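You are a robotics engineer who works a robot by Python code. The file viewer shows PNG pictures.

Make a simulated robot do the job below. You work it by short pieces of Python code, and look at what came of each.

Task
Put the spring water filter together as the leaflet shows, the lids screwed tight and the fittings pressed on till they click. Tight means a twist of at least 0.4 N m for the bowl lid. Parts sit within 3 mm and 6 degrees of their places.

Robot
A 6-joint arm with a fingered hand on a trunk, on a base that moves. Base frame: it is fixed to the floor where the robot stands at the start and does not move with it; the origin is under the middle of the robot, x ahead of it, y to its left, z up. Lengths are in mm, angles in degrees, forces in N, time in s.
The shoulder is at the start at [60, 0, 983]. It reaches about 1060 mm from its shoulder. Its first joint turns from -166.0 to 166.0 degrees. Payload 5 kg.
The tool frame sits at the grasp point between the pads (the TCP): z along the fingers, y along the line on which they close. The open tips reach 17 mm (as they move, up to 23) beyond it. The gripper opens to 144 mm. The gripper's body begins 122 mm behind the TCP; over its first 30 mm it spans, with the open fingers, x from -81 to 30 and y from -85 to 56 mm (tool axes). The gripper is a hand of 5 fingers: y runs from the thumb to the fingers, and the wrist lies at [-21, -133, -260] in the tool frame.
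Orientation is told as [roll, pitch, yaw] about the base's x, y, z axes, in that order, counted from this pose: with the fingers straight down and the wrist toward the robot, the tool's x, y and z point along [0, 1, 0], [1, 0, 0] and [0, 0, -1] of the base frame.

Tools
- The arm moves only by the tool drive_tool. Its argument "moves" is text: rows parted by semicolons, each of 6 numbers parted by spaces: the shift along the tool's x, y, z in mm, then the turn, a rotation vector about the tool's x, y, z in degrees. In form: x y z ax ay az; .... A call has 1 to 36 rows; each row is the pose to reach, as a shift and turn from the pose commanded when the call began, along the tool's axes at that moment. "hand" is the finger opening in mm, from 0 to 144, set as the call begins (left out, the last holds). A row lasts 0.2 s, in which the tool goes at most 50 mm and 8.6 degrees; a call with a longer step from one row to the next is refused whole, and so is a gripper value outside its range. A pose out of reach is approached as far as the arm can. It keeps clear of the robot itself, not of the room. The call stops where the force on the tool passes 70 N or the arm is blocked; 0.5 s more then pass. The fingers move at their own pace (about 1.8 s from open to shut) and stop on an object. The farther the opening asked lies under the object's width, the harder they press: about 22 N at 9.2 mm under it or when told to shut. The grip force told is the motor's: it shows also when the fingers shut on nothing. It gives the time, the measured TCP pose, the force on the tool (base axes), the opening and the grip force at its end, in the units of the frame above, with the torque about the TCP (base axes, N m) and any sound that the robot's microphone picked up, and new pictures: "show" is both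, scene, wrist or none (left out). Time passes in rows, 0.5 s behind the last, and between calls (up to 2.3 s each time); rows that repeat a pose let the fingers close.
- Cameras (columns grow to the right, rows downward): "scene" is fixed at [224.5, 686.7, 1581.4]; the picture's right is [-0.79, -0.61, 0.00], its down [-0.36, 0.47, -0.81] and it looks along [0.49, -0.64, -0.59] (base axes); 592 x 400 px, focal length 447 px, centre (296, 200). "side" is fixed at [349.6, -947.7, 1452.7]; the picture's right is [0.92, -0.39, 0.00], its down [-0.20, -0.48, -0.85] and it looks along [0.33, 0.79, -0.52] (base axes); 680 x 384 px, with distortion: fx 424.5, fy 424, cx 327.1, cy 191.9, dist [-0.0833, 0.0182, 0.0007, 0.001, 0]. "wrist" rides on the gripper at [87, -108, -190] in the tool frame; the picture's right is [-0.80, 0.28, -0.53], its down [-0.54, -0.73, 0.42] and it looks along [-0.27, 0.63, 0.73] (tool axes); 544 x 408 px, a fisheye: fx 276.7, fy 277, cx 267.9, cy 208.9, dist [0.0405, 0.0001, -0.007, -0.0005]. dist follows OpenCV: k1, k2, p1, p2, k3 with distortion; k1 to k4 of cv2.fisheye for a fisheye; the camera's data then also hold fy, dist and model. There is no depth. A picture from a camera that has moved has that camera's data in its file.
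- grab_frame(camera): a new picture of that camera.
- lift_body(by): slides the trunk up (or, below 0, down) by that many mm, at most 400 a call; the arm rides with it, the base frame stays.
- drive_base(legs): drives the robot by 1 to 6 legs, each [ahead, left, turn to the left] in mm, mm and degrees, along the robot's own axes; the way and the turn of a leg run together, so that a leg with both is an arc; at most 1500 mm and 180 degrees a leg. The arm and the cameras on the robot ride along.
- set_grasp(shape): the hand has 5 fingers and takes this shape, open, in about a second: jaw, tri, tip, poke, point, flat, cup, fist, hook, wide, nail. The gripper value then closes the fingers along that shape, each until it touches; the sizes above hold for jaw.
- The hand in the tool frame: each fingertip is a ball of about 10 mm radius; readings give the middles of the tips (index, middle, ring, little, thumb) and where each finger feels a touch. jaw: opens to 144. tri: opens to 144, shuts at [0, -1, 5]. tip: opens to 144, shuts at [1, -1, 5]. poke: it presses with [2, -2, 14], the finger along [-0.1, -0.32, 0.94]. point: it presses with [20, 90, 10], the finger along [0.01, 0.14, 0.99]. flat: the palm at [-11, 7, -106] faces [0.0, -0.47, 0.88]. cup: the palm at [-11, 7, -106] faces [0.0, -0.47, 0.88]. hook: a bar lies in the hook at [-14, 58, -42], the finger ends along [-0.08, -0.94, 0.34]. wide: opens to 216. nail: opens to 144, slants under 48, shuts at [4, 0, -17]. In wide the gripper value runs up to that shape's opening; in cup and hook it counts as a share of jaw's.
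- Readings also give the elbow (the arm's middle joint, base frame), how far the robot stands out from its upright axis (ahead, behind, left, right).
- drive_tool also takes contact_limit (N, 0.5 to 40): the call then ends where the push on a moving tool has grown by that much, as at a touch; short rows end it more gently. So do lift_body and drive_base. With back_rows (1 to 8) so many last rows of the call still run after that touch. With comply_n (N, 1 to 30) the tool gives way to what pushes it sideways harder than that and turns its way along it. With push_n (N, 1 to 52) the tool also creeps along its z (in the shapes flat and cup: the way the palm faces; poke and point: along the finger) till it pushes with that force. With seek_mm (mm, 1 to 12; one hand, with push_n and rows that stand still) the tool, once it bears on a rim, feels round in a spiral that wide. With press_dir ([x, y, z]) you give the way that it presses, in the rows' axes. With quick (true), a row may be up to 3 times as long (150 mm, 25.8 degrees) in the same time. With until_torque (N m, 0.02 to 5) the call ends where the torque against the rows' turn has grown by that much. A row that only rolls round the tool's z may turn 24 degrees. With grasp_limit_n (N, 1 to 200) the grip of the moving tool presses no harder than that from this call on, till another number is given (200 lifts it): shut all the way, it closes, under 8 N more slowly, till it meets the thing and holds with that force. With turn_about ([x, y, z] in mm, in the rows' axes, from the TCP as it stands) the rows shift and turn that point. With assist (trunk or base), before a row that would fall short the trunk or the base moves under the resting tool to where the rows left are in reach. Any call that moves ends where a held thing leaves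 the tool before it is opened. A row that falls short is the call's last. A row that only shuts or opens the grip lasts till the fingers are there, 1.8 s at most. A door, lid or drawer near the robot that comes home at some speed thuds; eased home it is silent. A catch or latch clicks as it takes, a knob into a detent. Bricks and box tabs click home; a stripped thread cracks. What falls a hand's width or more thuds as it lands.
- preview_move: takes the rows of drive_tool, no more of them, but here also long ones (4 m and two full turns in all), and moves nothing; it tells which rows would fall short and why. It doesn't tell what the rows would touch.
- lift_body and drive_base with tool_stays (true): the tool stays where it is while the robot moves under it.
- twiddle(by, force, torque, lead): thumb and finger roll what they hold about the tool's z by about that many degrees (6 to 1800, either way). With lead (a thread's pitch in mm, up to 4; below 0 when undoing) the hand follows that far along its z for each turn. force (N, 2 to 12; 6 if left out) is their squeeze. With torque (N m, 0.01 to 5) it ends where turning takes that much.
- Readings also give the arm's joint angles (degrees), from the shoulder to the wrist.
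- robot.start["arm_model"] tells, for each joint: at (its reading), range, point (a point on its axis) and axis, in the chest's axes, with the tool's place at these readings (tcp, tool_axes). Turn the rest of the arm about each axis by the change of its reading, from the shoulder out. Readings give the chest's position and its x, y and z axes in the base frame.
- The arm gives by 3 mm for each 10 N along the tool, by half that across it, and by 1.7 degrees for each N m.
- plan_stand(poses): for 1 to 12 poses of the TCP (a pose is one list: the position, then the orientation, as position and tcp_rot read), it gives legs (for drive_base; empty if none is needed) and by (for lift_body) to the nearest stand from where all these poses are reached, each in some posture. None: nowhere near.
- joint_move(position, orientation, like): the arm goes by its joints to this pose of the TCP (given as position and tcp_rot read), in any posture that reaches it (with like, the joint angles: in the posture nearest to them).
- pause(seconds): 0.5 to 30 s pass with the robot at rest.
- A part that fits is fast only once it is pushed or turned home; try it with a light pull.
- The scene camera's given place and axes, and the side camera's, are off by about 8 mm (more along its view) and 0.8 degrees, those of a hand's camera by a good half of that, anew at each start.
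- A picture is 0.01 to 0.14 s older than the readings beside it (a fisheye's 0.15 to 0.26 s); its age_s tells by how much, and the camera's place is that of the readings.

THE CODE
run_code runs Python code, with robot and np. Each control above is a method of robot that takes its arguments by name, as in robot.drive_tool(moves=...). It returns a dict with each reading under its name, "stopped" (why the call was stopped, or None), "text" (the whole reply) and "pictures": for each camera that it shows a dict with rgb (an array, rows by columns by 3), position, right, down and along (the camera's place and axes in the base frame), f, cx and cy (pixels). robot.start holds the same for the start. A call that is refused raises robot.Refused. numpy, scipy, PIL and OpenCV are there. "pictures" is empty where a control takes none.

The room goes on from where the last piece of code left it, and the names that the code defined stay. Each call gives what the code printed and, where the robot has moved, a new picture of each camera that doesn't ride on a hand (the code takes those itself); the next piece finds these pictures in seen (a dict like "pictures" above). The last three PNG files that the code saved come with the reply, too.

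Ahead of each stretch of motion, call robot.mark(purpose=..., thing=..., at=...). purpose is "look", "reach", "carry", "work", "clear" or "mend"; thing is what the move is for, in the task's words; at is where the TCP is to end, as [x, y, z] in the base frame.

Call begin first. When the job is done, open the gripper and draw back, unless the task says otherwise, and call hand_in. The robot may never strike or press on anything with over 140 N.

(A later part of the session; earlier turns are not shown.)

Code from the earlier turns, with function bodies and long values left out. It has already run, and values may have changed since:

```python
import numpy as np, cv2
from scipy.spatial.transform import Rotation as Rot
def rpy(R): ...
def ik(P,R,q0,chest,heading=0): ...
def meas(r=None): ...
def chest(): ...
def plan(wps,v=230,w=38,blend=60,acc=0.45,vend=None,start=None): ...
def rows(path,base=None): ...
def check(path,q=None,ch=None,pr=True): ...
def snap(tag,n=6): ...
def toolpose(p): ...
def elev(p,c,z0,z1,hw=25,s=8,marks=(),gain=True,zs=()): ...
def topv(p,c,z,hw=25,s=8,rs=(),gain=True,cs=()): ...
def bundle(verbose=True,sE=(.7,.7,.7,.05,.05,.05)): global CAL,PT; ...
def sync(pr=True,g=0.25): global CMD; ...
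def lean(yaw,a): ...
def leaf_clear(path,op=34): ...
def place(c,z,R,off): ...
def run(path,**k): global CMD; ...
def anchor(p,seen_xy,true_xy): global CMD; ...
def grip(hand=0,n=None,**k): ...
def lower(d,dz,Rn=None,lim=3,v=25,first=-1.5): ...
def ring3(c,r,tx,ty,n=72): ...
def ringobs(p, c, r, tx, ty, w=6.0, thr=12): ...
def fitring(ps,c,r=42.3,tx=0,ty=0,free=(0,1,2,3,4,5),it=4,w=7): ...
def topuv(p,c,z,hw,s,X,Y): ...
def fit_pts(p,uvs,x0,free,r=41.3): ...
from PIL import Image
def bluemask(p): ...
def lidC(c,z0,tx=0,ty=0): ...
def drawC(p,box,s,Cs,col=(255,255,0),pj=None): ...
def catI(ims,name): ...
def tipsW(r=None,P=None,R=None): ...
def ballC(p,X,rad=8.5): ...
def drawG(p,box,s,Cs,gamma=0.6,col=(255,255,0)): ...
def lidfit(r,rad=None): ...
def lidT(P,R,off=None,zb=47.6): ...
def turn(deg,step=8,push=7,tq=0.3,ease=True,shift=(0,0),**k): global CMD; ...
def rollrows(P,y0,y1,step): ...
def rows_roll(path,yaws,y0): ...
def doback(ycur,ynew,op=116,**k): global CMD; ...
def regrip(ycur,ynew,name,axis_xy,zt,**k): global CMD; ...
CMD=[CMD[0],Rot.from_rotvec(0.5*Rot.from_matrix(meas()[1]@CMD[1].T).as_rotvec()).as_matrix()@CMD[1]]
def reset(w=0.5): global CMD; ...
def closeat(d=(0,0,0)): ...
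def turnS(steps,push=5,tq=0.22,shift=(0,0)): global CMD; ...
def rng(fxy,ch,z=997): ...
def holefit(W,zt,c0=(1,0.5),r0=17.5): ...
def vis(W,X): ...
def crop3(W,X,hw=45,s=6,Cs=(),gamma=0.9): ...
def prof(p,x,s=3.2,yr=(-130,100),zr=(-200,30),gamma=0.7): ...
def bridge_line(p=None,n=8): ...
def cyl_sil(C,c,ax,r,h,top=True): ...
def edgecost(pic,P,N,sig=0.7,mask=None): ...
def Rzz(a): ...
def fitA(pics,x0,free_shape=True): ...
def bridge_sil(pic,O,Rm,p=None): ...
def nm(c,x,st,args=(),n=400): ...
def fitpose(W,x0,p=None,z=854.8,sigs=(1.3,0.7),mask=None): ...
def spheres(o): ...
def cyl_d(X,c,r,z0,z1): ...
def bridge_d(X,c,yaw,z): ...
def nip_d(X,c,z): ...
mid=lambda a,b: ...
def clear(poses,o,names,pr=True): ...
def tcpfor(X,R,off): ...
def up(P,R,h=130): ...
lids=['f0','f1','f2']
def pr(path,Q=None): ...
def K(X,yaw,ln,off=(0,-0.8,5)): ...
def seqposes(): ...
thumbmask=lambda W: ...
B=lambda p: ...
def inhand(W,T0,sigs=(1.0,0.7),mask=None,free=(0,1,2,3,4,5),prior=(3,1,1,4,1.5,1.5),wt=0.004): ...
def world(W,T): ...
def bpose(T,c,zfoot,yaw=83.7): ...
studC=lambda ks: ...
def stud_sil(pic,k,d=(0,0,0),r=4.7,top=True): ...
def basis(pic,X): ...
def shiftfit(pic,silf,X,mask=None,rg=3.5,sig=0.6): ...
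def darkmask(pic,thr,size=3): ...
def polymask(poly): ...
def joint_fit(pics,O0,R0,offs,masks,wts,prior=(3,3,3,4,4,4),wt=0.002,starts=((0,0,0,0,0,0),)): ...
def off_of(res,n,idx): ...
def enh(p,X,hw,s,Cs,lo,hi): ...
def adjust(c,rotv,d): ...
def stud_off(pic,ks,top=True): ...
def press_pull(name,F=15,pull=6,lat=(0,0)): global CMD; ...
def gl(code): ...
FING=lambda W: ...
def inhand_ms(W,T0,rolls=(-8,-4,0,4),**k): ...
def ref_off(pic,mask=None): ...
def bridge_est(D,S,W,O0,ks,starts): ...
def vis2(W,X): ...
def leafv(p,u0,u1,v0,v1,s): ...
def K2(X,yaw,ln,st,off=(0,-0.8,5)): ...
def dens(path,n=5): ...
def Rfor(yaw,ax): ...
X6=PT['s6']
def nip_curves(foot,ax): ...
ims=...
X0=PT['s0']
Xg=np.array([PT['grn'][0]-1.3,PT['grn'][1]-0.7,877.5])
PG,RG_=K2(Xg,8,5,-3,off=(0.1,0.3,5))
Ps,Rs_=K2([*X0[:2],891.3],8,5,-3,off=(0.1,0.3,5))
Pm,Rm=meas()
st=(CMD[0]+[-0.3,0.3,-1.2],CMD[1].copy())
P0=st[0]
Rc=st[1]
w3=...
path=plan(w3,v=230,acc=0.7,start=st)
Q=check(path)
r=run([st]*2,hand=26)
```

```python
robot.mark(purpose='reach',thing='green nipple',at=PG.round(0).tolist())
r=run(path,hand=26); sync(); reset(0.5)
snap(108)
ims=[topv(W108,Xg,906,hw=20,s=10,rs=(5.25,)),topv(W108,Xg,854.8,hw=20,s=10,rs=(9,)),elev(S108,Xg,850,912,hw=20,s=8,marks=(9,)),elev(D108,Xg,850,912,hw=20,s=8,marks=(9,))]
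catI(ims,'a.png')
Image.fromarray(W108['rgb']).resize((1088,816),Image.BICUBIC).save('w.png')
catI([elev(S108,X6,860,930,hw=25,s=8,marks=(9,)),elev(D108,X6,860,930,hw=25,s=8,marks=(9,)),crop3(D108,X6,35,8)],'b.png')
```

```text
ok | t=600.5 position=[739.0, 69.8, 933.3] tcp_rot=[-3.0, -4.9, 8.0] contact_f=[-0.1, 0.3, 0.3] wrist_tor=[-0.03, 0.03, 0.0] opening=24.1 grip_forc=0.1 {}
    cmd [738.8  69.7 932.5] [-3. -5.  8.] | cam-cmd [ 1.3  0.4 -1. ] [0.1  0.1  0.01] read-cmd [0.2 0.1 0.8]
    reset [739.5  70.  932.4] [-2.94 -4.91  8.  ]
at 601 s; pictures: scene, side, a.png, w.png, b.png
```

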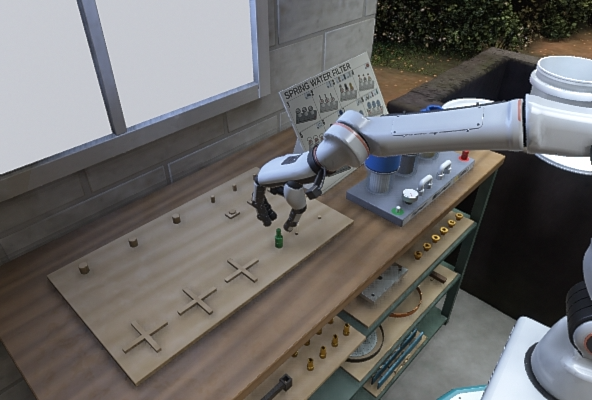

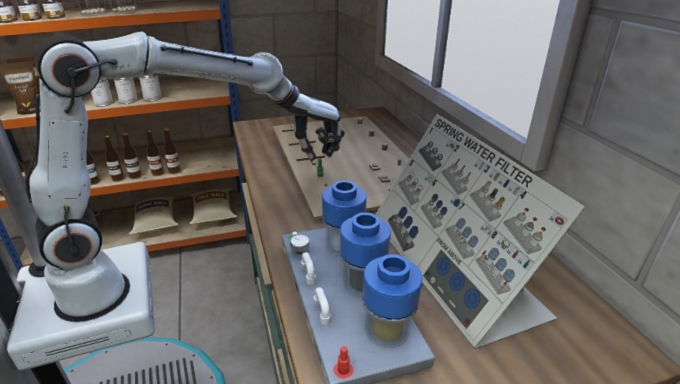

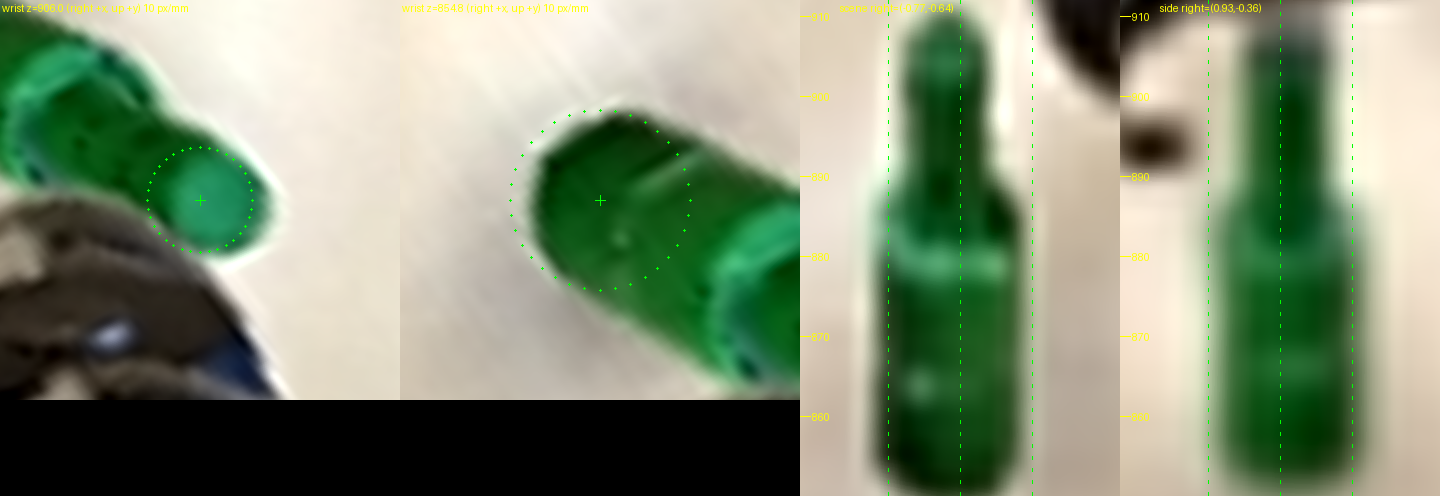

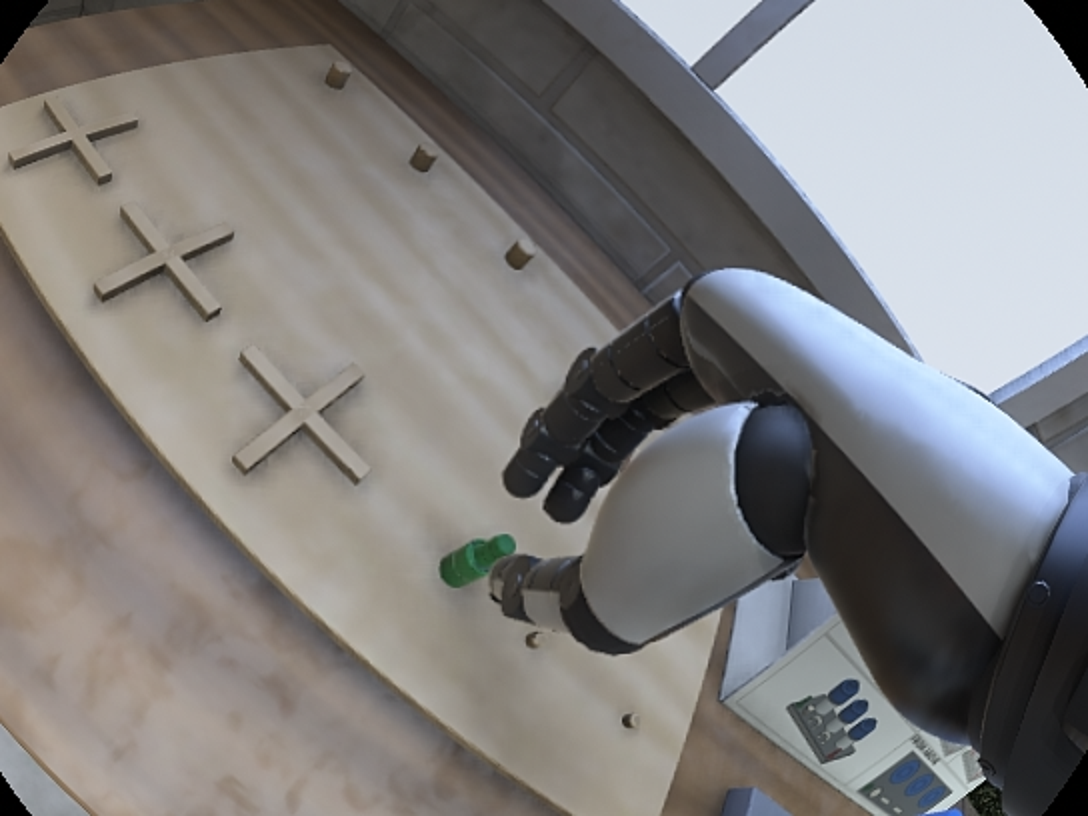

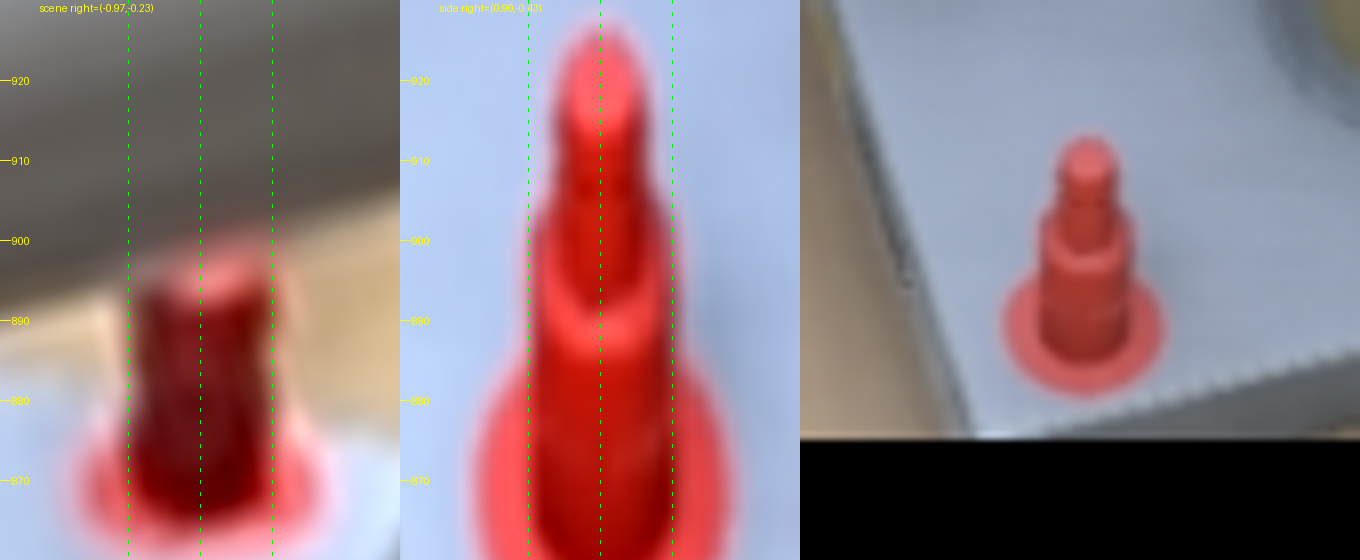

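```python
Xg=Xg+[1.6,-0.2,0]
PG,RG_=K2(Xg+[0,0,0.3],8,5,-3,off=(0.1,0.3,5))
robot.mark(purpose='reach',thing='green nipple',at=PG.round(0).tolist())
path=plan([(PG+[0,0,25],RG_,15),(PG,RG_)],v=70,acc=0.4)
r=run(path); print(r['fingertips'],r.get('touch'))
sync()
snap(109)
ims=[topv(W109,Xg,906,hw=30,s=8,rs=(5.25,)),topv(W109,Xg,854.8,hw=30,s=8,rs=(9,)),elev(S109,Xg,850,912,hw=30,s=8,marks=(9,)),elev(D109,Xg,850,912,hw=30,s=8,marks=(9,))]
catI(ims,'a.png')
print(toolpose(W109)[0],PG,Xg)
```

```text
ok | t=602.0 position=[740.5, 69.1, 882.8] tcp_rot=[-3.3, -5.0, 8.0] contact_f=[0.0, -0.8, -0.2] wrist_tor=[0.02, 0.0, 0.02] opening=24.1 grip_forc=0.1 {}
[[12.6, 22.8, 6.0], [-12.3, 22.8, 5.5], [-36.0, -9.7, -78.8], [-52.2, -11.8, -88.0], [-0.1, -23.8, 4.7]] None
    cmd [740.4  69.5 882.8] [-3. -5.  8.] | cam-cmd [ 1.2 -1.  -0.1] [-0.24 -0.17 -0.02] read-cmd [ 0.1 -0.4  0. ]
[741.52  68.47 882.69] [740.36  69.48 882.75] [741.11  69.42 877.5 ]
at 602 s; pictures: scene, side, a.png
```

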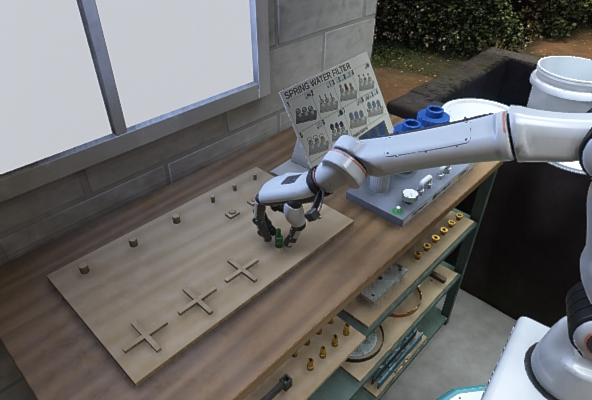

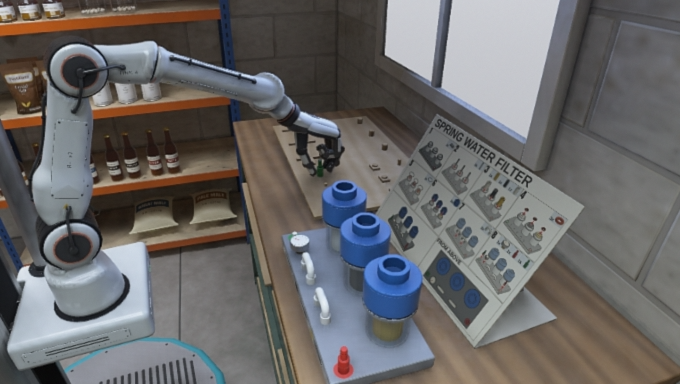

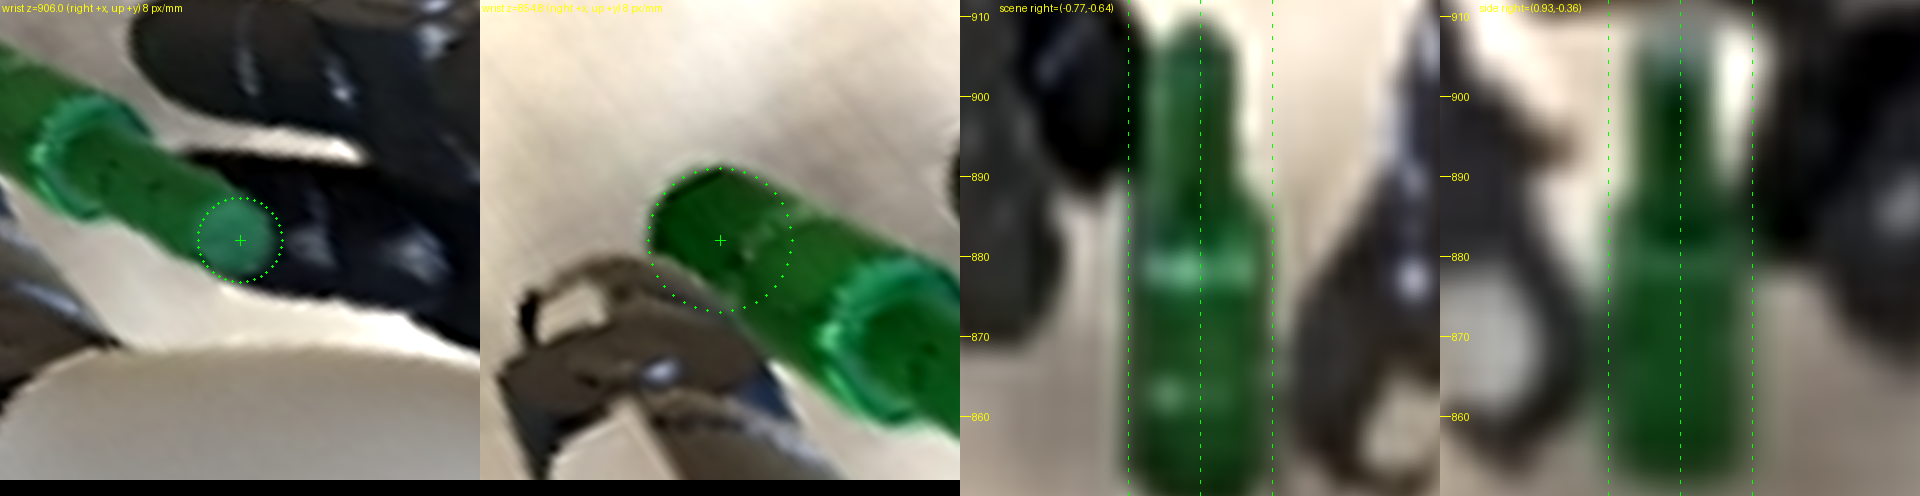

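```python
tgt=(CMD[0]+[-1.0,0.9,0.0],CMD[1].copy())
robot.mark(purpose='reach',thing='green nipple',at=tgt[0].round(0).tolist())
r=run([tgt]*4,hand=0,grasp_limit_n=10); print(r['fingertips'],r.get('touch'))
sync()
snap(110)
ims=[topv(W110,Xg,906,hw=30,s=8,rs=(5.25,)),topv(W110,Xg,854.8,hw=30,s=8,rs=(9,)),elev(S110,Xg,850,912,hw=30,s=8,marks=(9,)),elev(D110,Xg,850,912,hw=30,s=8,marks=(9,))]
catI(ims,'a.png')
print(toolpose(W110)[0],PG,Xg)
```

```text
ok | t=603.3 position=[739.2, 69.5, 883.1] tcp_rot=[-3.3, -5.0, 8.0] contact_f=[-0.6, 0.6, -0.1] wrist_tor=[-0.01, -0.04, 0.03] opening=3.9 grip_forc=7.2 {'mean force': [-0.05, 0.06, 0.31], 'touch': [[8.0, 6.3, 6.9], [-6.1, 5.5, 4.5], None, None, [0.1, -8.5, 5.0]]}
[[14.0, 11.9, 7.0], [-12.1, 10.3, 6.3], [-36.4, -9.9, -82.1], [-50.5, -10.9, -90.5], [-0.2, -17.8, 4.8]] [[8.0, 6.3, 6.9], [-6.1, 5.5, 4.5], None, None, [0.1, -8.5, 5.0]]
    cmd [739.5  70.2 882.8] [-3.09 -5.04  8.  ] | cam-cmd [ 0.1  0.1 -0.5] [-0.23  0.   -0.02] read-cmd [-0.3 -0.7  0.3]
[739.65  70.34 882.2 ] [740.36  69.48 882.75] [741.11  69.42 877.5 ]
at 603 s; pictures: scene, side, a.png
```

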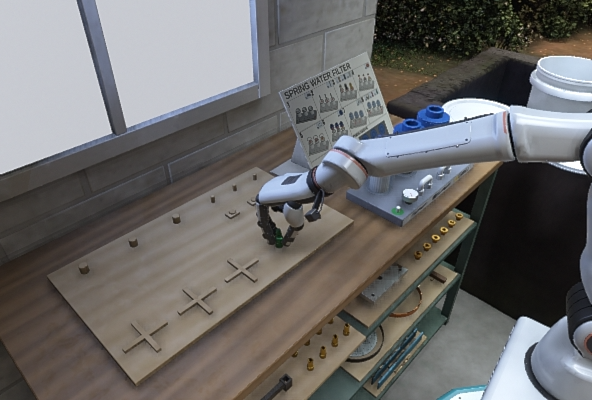

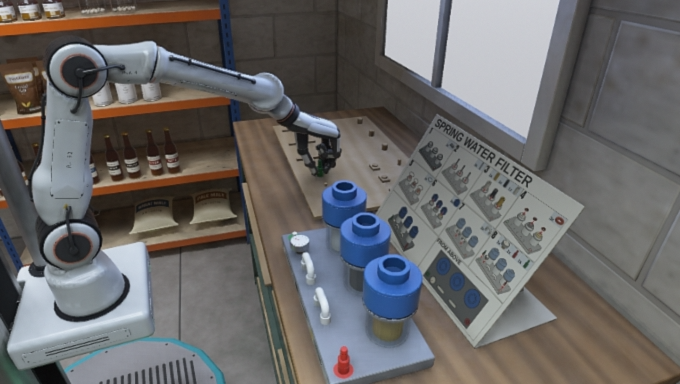

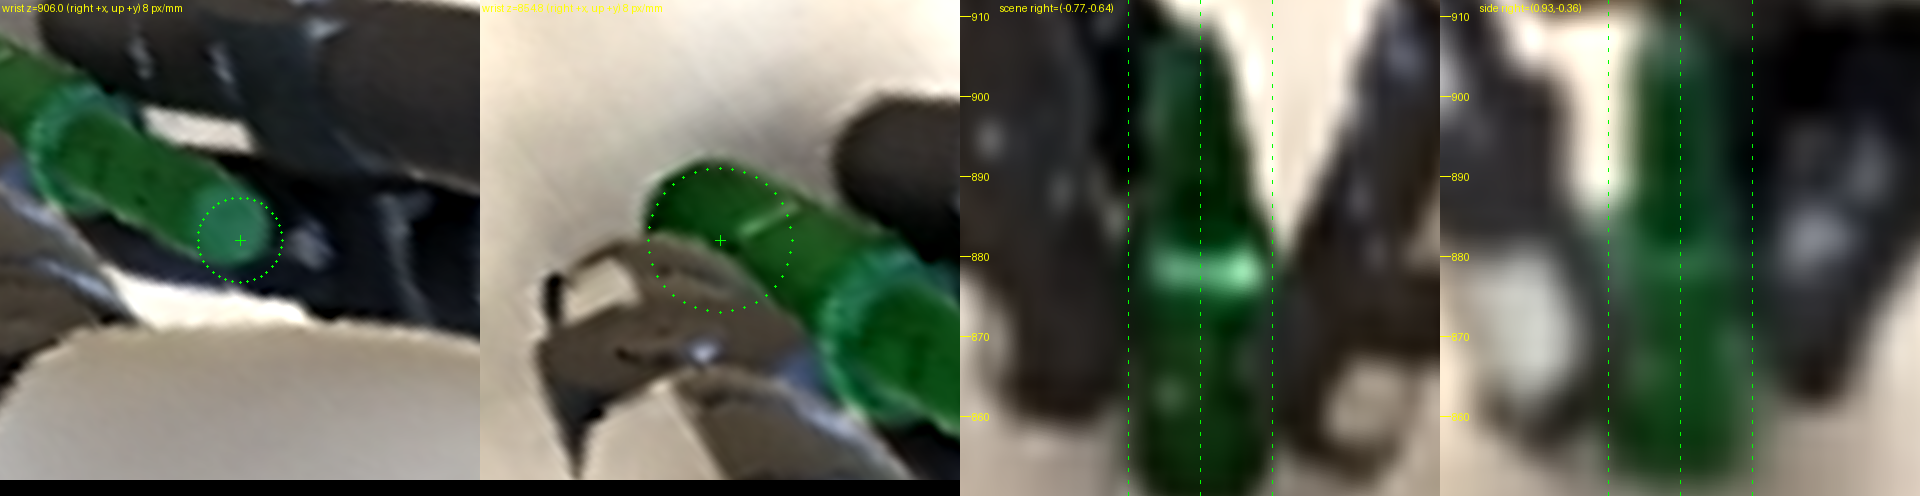

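```python
Pg,Rg=CMD[0].copy(),CMD[1].copy()
Pw,Rw=toolpose(W110); Pm,Rm=meas()
footG=Rw.T@(np.array([Xg[0]-0.9,Xg[1]+1.3,854.8])-Pw); print(footG)
tc=np.array([t for t in r['touch'] if t is not None]); A=np.c_[2*tc[:,:2],np.ones(3)]; s=np.linalg.solve(A,(tc[:,:2]**2).sum(1)); print('touch centre',s[:2])
axG=(Rw.T@[0,0,1.]+Rm.T@[0,0,1.])/2; axG/=np.linalg.norm(axG)
f2_=np.array([s[0],s[1],5.])-axG*(882.6-5-854.8); print(f2_)
footG=(footG+f2_)/2
Rz=Rg.copy(); a=Rz@axG; v=np.cross(a,[0,0,1.]); Rz=Rot.from_rotvec(v).as_matrix()@Rz
H0=np.array([X0[0]-0.5,X0[1],888.0])-Rz@footG; print(H0,rpy(Rz))
w2=[(Pg+[0,0,45],Rg,14),((620,-70,950),None,70),(H0+[-10,22,26],Rz,22),(H0+[0,0,12],Rz,8),(H0,Rz)]
lift=plan([(Pg+[0,0,14],Rg)],v=40,acc=0.01)
path=lift+plan(w2,v=180,acc=0.8,start=lift[-1])
Q=check(path); o=clear(dens(path),6,lids+['A2','B2','ga2'])
pv=robot.preview_move(moves=rows(path))['text']; print(pv)
assert 'every row' in pv and o[0][1][0]>9
robot.mark(purpose='carry',thing='green nipple',at=(H0-[0,0,19.5]).round(0).tolist())
r=run(path+[path[-1]]); print(r['fingertips'],r.get('touch')); sync()
snap(111)
ims=[topv(W111,X0,868.5,hw=25,s=9,rs=(4.7,16)),topv(W111,X0,888,hw=25,s=9,rs=(9,)),elev(S111,X0,860,920,hw=25,s=9,marks=(4.7,9)),elev(D111,X0,860,920,hw=25,s=9,marks=(4.7,9))]
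catI(ims,'a.png')
catI([drawG(W,(225,235,305,305),8,[],gamma=0.7) for W in (W110,W111)]+[topv(W111,X0,939.2,hw=25,s=9,rs=(5,))],'b.png')
Image.fromarray(W111['rgb']).resize((1088,816),Image.BICUBIC).save('w.png')
```

```text
[ 1.88 -1.79 27.29]
touch centre [1.26 0.39]
[ 2.57 -1.6  27.68]
[ 572.23 -204.15  915.61] [-3.31 -5.    8.01]
rows 17 err 0.0 maxstep [6. 4. 0. 4. 5. 2. 9.] min q5 29 min q3 101 end [ 26. -14.   0. 125.  24.  42. -68.]
    [('f0', (15.7, 'ring', 80)), ('ga2', (18.3, 'mid1', 80)), ('A2', (72.0, 'lit', 80))]
every row is in reach
fingertips at the last pose, as now bent (base frame): [[582.0, -190.0, 907.0], [585.0, -215.0, 910.0], [559.0, -238.0, 997.0], [559.0, -253.0, 1006.0], [555.0, -209.0, 907.0]]
ok | t=607.7 position=[573.1, -205.6, 914.0] tcp_rot=[-3.3, -5.1, 8.0] contact_f=[0.7, -0.5, -0.4] wrist_tor=[0.01, 0.02, -0.01] opening=5.3 grip_forc=10.4 {'touch': [[8.3, 6.2, 5.3], [-5.6, 4.8, 3.7], None, None, [-0.6, -9.2, 4.8]]}
[[12.8, 12.5, 6.8], [-13.3, 11.0, 5.2], [-35.9, -5.5, -93.0], [-51.8, -8.2, -99.8], [-1.9, -17.4, 4.9]] [[8.3, 6.2, 5.3], [-5.6, 4.8, 3.7], None, None, [-0.6, -9.2, 4.8]]
    cmd [ 572.2 -204.2  915.6] [-3.31 -5.    8.01] | cam-cmd [ 0.1 -1.5 -0.7] [-0.01 -0.07 -0.03] read-cmd [ 0.9 -1.4 -1.6]
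at 608 s; pictures: scene, side, a.png, b.png, w.png
```

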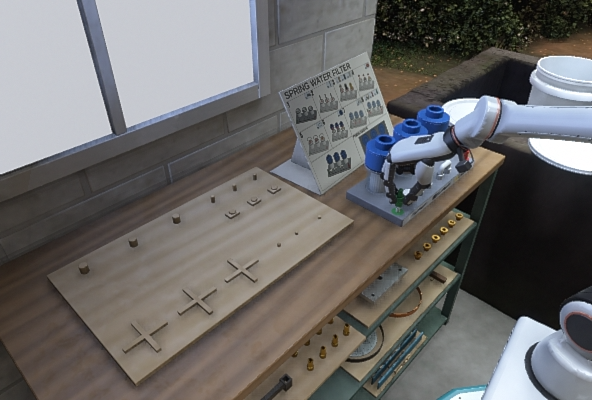

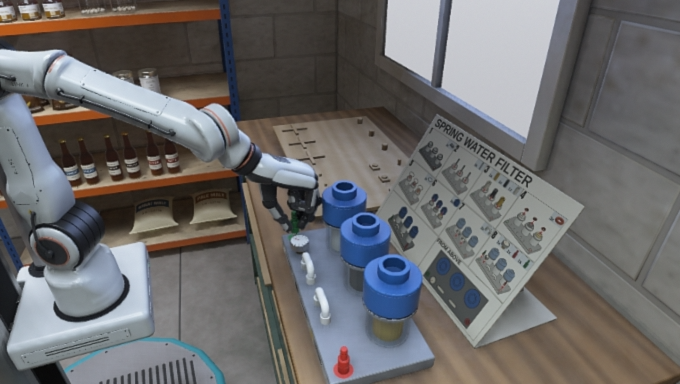

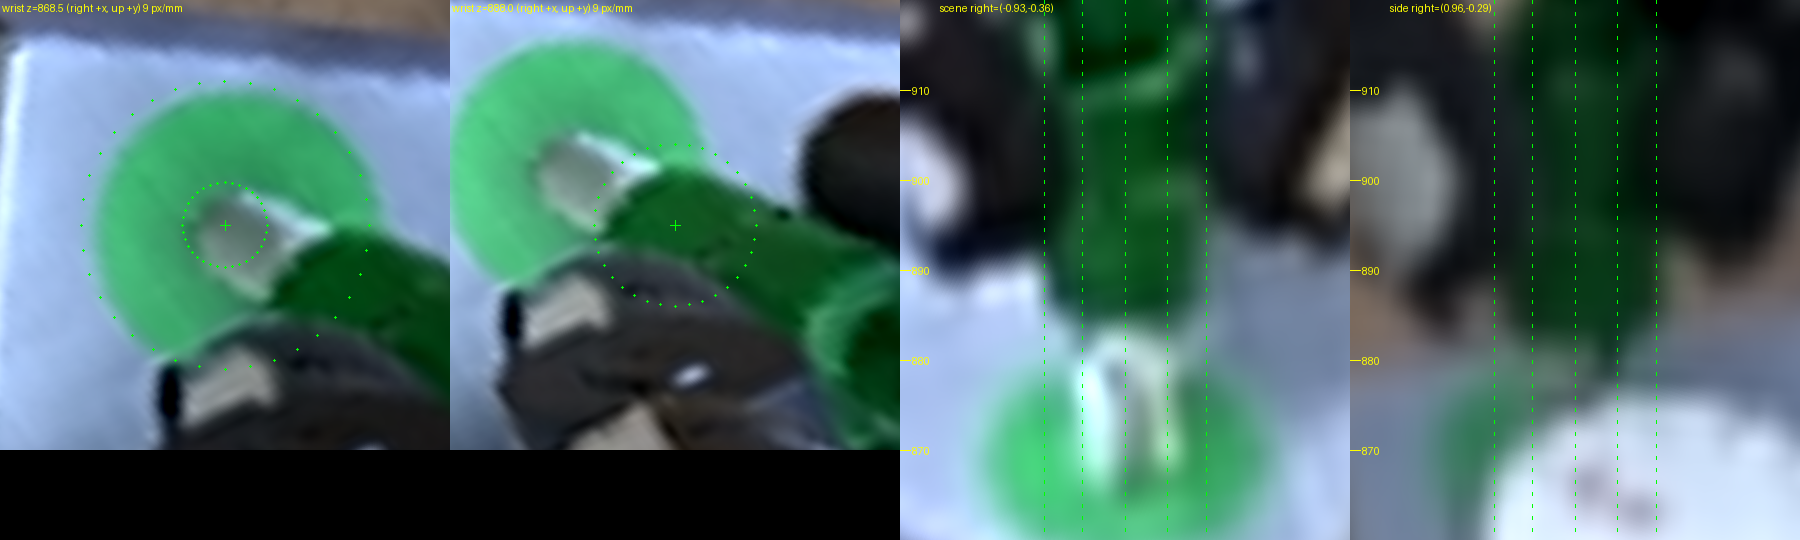

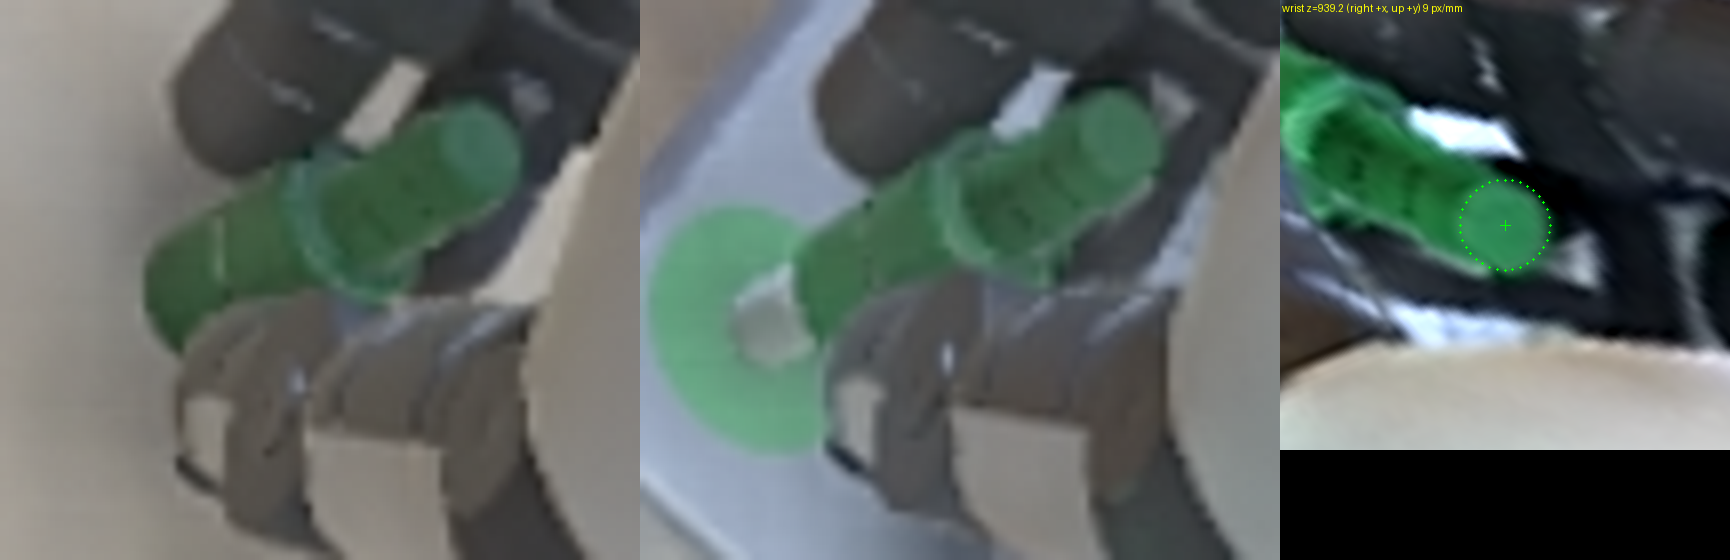

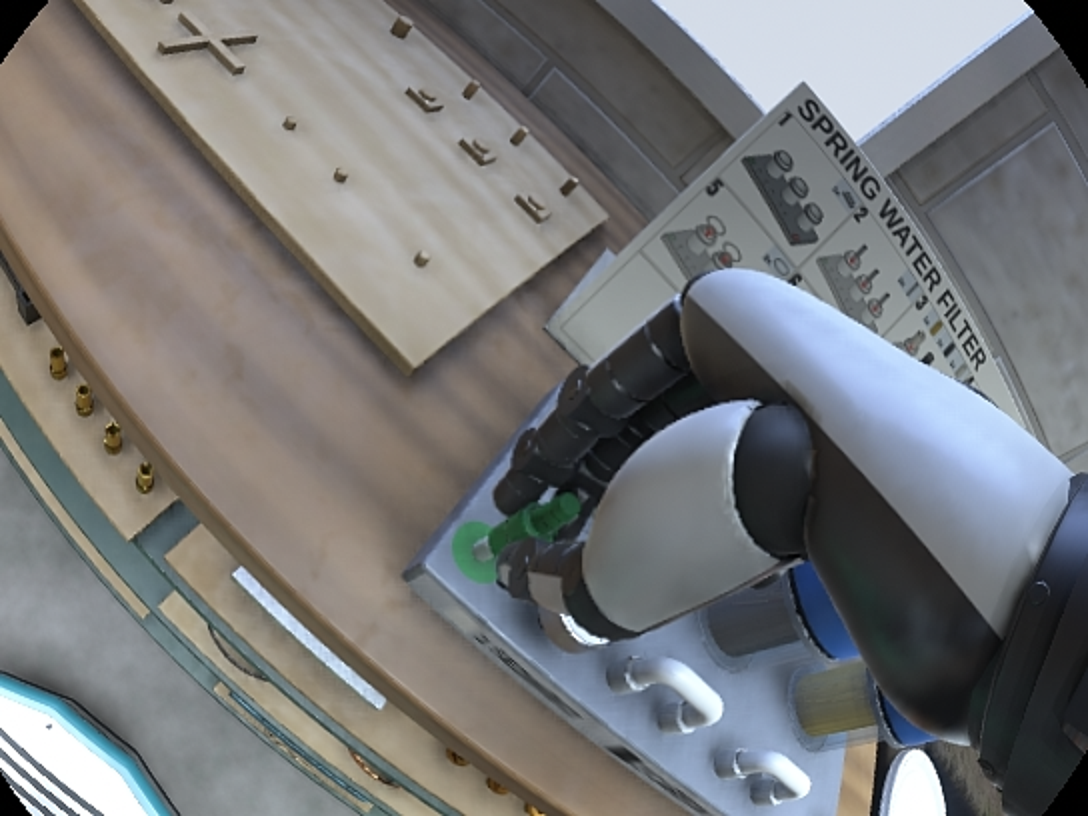

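```python
dR=Rot.from_rotvec(np.radians([1.2,0.5,0])).as_matrix()
Rn=dR@CMD[1]
d=np.array([-0.5,1.6,0])+CMD[1]@footG-Rn@footG; print(d)
clear([(CMD[0]+[d[0],d[1]-1.4,-20],Rn)],20,lids+['A2','ga2'])
robot.mark(purpose='carry',thing='green nipple',at=(CMD[0]+[d[0],d[1],-19]).round(0).tolist())
z0=meas()[0][2]
r=lower(d[:2],-22,Rn=Rn,lim=6,v=12,first=-1.0)
print('down',z0-meas()[0][2],r.get('touch'),r['fingertips'])
snap(112)
ims=[topv(W112,X0,868.5,hw=25,s=8,rs=(9,16)),elev(S112,X0,860,925,hw=25,s=8,marks=(9,)),elev(D112,X0,860,925,hw=25,s=8,marks=(9,)),drawG(W112,(225,235,305,305),7,[],gamma=0.7)]
catI(ims,'a.png')
```

```text
[-0.26  1.02 -0.02]
    [('f0', (11.0, 'ring', 0)), ('ga2', (18.7, 'mid1', 0)), ('A2', (55.6, 'lit', 0))]
STOP stopped in row 13: the force on the tool changed by as much as was asked; the commanded pose now lies on the row's line, as far along as the tool got | t=610.9 position=[572.3, -204.9, 896.2] tcp_rot=[-2.3, -5.0, 7.8] contact_f=[-3.2, -2.5, 1.0] wrist_tor=[0.01, 0.05, -0.04] opening=4.7 grip_forc=9.7 {'touch': [[8.2, 5.9, 6.5], [-5.8, 4.7, 3.9], None, None, [-0.6, -9.7, 4.7]], 'heard': 'snap', 'stopped in row 13': "the force on the tool changed by as much as was asked; the commanded pose now lies on the row's line, as far along as the tool got"}
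    cmd [ 572.1 -203.5  896.2] [-2.05 -4.7   7.9 ] | cam-cmd [-0.7 -0.4 -0.7] [-0.17 -0.24 -0.02] read-cmd [ 0.2 -1.4  0. ]
down 17.799999999999955 [[8.2, 5.9, 6.5], [-5.8, 4.7, 3.9], None, None, [-0.6, -9.7, 4.7]] [[13.1, 11.0, 6.0], [-13.3, 11.0, 5.2], [-35.9, -5.5, -93.0], [-51.8, -8.2, -99.8], [-0.9, -18.1, 4.3]]
at 611 s; pictures: scene, side, a.png
```

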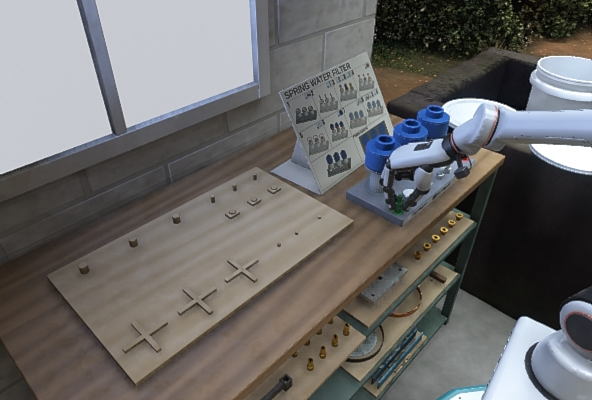

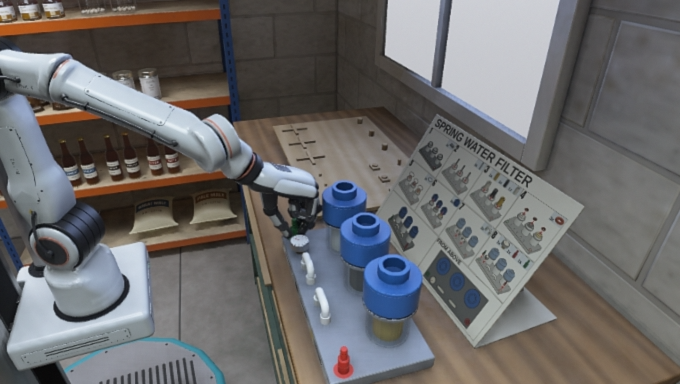

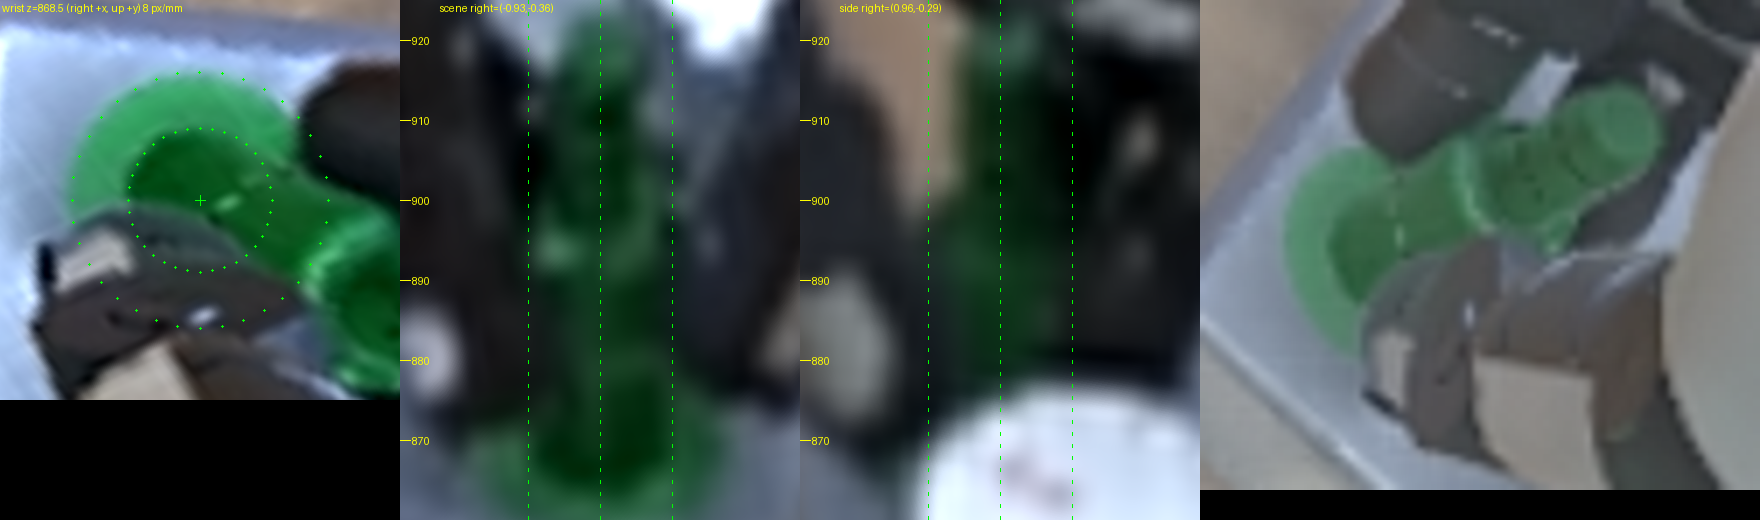

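```python
r=press_pull('green nipple',F=10,pull=4.5,lat=(-0.7,-0.6))
print(r['fingertips'],r.get('touch'))
snap(113)
ims=[topv(W113,X0,868.5,hw=25,s=8,rs=(9,16)),elev(S113,X0,860,925,hw=25,s=8,marks=(9,)),drawG(W113,(225,235,305,305),7,[],gamma=0.7)]
catI(ims,'a.png')
```

```text
ok | t=612.0 position=[571.9, -205.0, 895.8] tcp_rot=[-2.4, -5.1, 7.8] contact_f=[0.5, -2.5, 7.6] wrist_tor=[0.02, 0.01, 0.0] opening=4.4 grip_forc=10.1 {'touch': [[7.7, 5.5, 6.9], [-5.6, 6.6, 4.6], None, None, [0.7, -8.7, 5.0]]}
    pressed 0.4
ok | t=613.1 position=[571.0, -204.7, 896.1] tcp_rot=[-2.3, -4.9, 7.8] contact_f=[2.1, -3.8, -4.6] wrist_tor=[-0.01, -0.04, -0.01] opening=3.9 grip_forc=10.4 {'touch': [[8.7, 5.8, 5.0], [-5.8, 5.7, 5.4], None, None, [0.9, -9.6, 5.4]]}
    pulled: z -0.1 force [2.1, -3.8, -4.6]
[[13.0, 12.2, 5.8], [-12.5, 11.2, 5.4], [-35.9, -5.5, -93.0], [-51.8, -8.2, -99.8], [-1.4, -16.3, 3.8]] [[8.7, 5.8, 5.0], [-5.8, 5.7, 5.4], None, None, [0.9, -9.6, 5.4]]
at 613 s; pictures: scene, side, a.png
```

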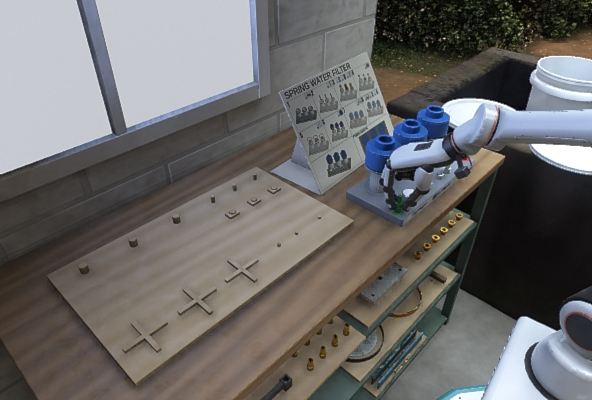

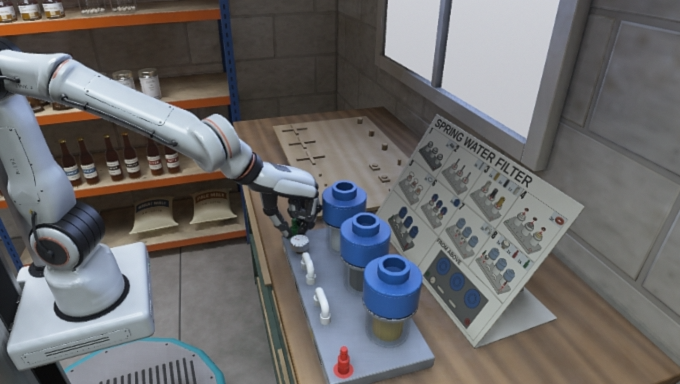

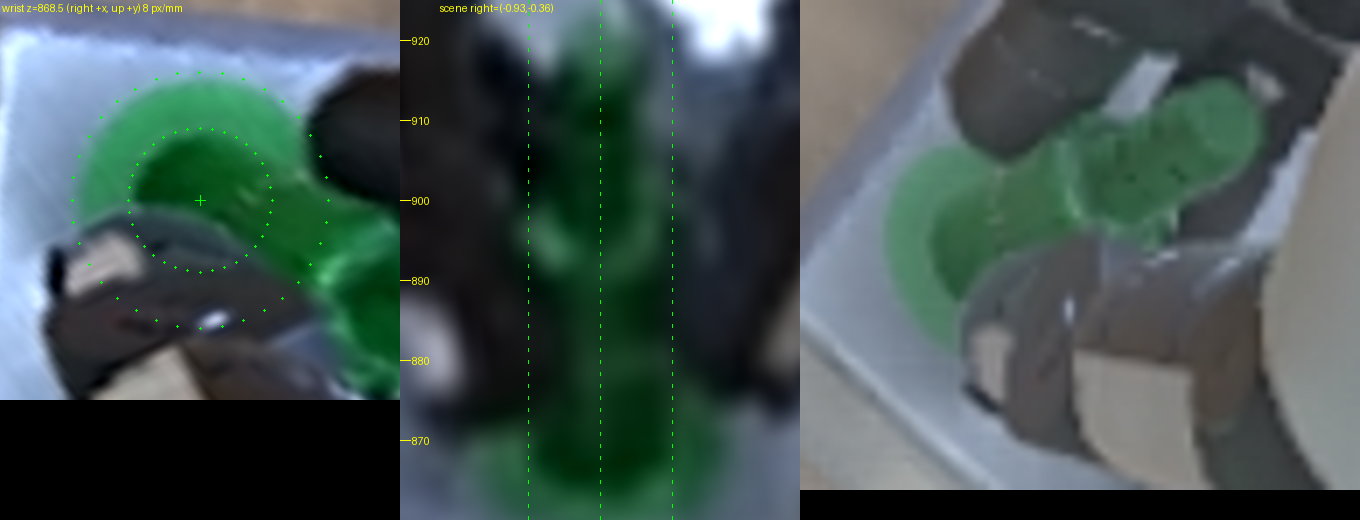

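```python
st=(CMD[0]+[0.4,-0.7,-1.6],CMD[1].copy()); P0=st[0]; Rc=st[1]
PE=np.array([460,-160,1050.]); RE=lean(0,5)
w4=[(P0+[-2,1,50],Rc,14),(P0+[-45,22,85],Rc,40),(PE,RE)]
path=plan(w4,v=170,acc=0.7,start=st)
Q=check(path)
k=next(i for i,p in enumerate(path) if p[0][0]<545); print(k,len(path),path[k][0])
o=clear(dens([st]+path),20,lids+['A2','ga2']); clear(dens([st]+path),20,['grn2']); o2=clear(dens(path[k:]),80,lids+['A2','ga2','grn2'])
pv=robot.preview_move(moves=rows(path))['text']; print(pv)
assert 'every row' in pv and o[0][1][0]>6 and o2[0][1][0]>10
robot.mark(purpose='clear',thing='green nipple',at=PE.round(0).tolist())
r=run([st]*3,hand=21); print(r.get('touch'),r['fingertips'])
if not r['stopped'] and r.get('touch') is None:
    r=run(path[:k+1])
    if not r['stopped']: r=run(path[k+1:],hand=80)
    sync()
    snap(114)
    Image.fromarray(W114['rgb']).resize((1088,816),Image.BICUBIC).save('w.png')
    catI([drawG(D114,(270,160,450,384),4,[],gamma=0.9),drawG(S114,(335,90,505,240),6,[],gamma=0.9)],'a.png')
```

```text
rows 10 err 0.0 maxstep [0. 5. 0. 2. 4. 4. 4.] min q5 40 min q3 122 end [ 27. -37.   0. 123.   3.  67. -51.]
4 10 [ 530.42 -185.43  979.66]
    [('f0', (11.7, 'ring', 0)), ('ga2', (18.3, 'mid1', 0)), ('A2', (56.4, 'lit', 0))]
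    [('grn2', (3.7, 'idx1', 6))]
    [('f0', (45.6, 'mid2', 0)), ('grn2', (47.3, 'midnail', 0)), ('ga2', (80.6, 'midnail', 0))]
would fall short: row 7, 8, 9, 10 (row 7: the arm would meet the robot's body; short by 17.0 mm and 1.0 degrees; the last pose is in reach with the trunk moved by 150.0 mm; with assist the robot looks for a place from which the rows are in reach)
fingertips at the last pose, as now bent (base frame): [[472.0, -147.0, 1045.0], [471.0, -172.0, 1046.0], [445.0, -196.0, 1142.0], [442.0, -213.0, 1149.0], [443.0, -161.0, 1044.0]]
Traceback (most recent call last):
  File "code191", line 9, in <module>
    assert 'every row' in pv and o[0][1][0]>6 and o2[0][1][0]>10
           ^^^^^^^^^^^^^^^^^^^^^^^^^^^^^^^^^^^^^^^^^^^^^^^^^^^^^
AssertionError
at 613 s; pictures: scene, side
```

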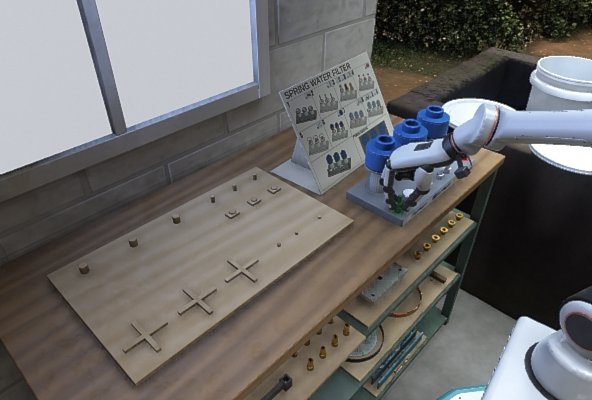

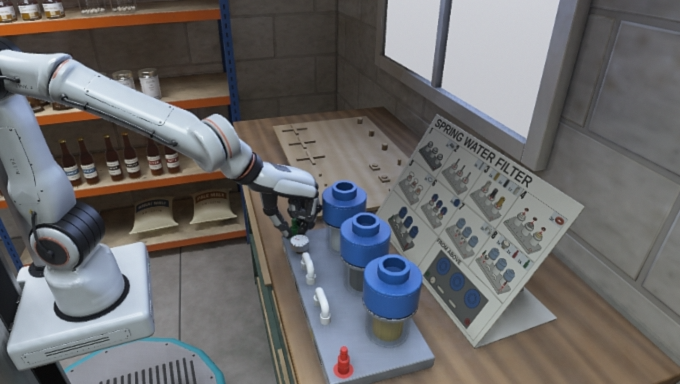

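```python
PE=np.array([565,-20,1050.]); RE=lean(-15,4)
w4=[(P0+[-2,1,52],Rc,14),(P0+[-20,40,85],Rc,40),(PE,RE)]
path=plan(w4,v=170,acc=0.7,start=st)
Q=check(path); print(Q[:,1].min())
k=next(i for i,p in enumerate(path) if p[0][1]>-165); print(k,len(path),path[k][0])
o=clear(dens([st]+path),20,lids+['A2','ga2']); clear(dens([st]+path),20,['grn2']); o2=clear(dens(path[k:]),80,lids+['A2','ga2','grn2'])
pv=robot.preview_move(moves=rows(path))['text']; print(pv)
assert 'every row' in pv and o[0][1][0]>6 and o2[0][1][0]>10
robot.mark(purpose='clear',thing='green nipple',at=PE.round(0).tolist())
r=run([st]*3,hand=21); print(r.get('touch'),r['fingertips'])
if not r['stopped'] and r.get('touch') is None:
    r=run(path[:k+1])
    if not r['stopped']: r=run(path[k+1:],hand=80)
    sync()
    snap(114)
    Image.fromarray(W114['rgb']).resize((1088,816),Image.BICUBIC).save('w.png')
    catI([drawG(D114,(270,160,450,384),4,[],gamma=0.9),drawG(S114,(335,90,505,240),6,[],gamma=0.9)],'a.png')
```

```text
rows 12 err 0.0 maxstep [ 7.  3.  0.  2. 12.  4. 17.] min q5 40 min q3 112 end [-14. -21.   0. 112. -40.  63.  20.]
-24.351262972148167
5 12 [ 554.34 -138.97  993.89]
    [('f0', (11.7, 'ring', 0)), ('ga2', (18.3, 'mid1', 0)), ('A2', (56.4, 'lit', 0))]
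    [('grn2', (3.7, 'idx1', 6))]
    [('f0', (72.9, 'mid1', 0)), ('grn2', (83.4, 'midnail', 0)), ('ga2', (122.6, 'midnail', 0))]
every row is in reach
fingertips at the last pose, as now bent (base frame): [[579.0, -11.0, 1045.0], [572.0, -35.0, 1046.0], [543.0, -51.0, 1142.0], [536.0, -67.0, 1149.0], [548.0, -17.0, 1045.0]]
ok | t=614.2 position=[571.2, -204.8, 896.4] tcp_rot=[-2.3, -5.0, 7.8] contact_f=[0.7, 0.6, -0.5] wrist_tor=[0.03, -0.04, -0.03] opening=18.8 grip_forc=0.0 {'mean force': [0.31, -0.07, -0.09]}
None [[13.1, 20.2, 5.4], [-11.9, 21.6, 6.5], [-35.6, -7.9, -87.6], [-51.5, -10.5, -95.8], [-0.9, -23.0, 4.8]]
ok | t=616.0 position=[554.7, -140.6, 996.0] tcp_rot=[-1.8, -4.8, 4.5] contact_f=[0.9, 0.5, 0.7] wrist_tor=[-0.01, -0.02, 0.0] opening=19.2 grip_forc=0.1 {}
ok | t=617.7 position=[562.4, -19.5, 1050.3] tcp_rot=[0.0, -3.9, -15.0] contact_f=[0.0, 0.9, -0.2] wrist_tor=[-0.02, 0.04, -0.01] opening=79.4 grip_forc=0.0 {}
    cmd [ 565.  -20. 1050.] [ -0.  -4. -15.] | cam-cmd [-1.7  0.5  0.3] [-0.06  0.18  0.06] read-cmd [-2.6  0.5  0.3]
at 618 s; pictures: scene, side, w.png, a.png
```

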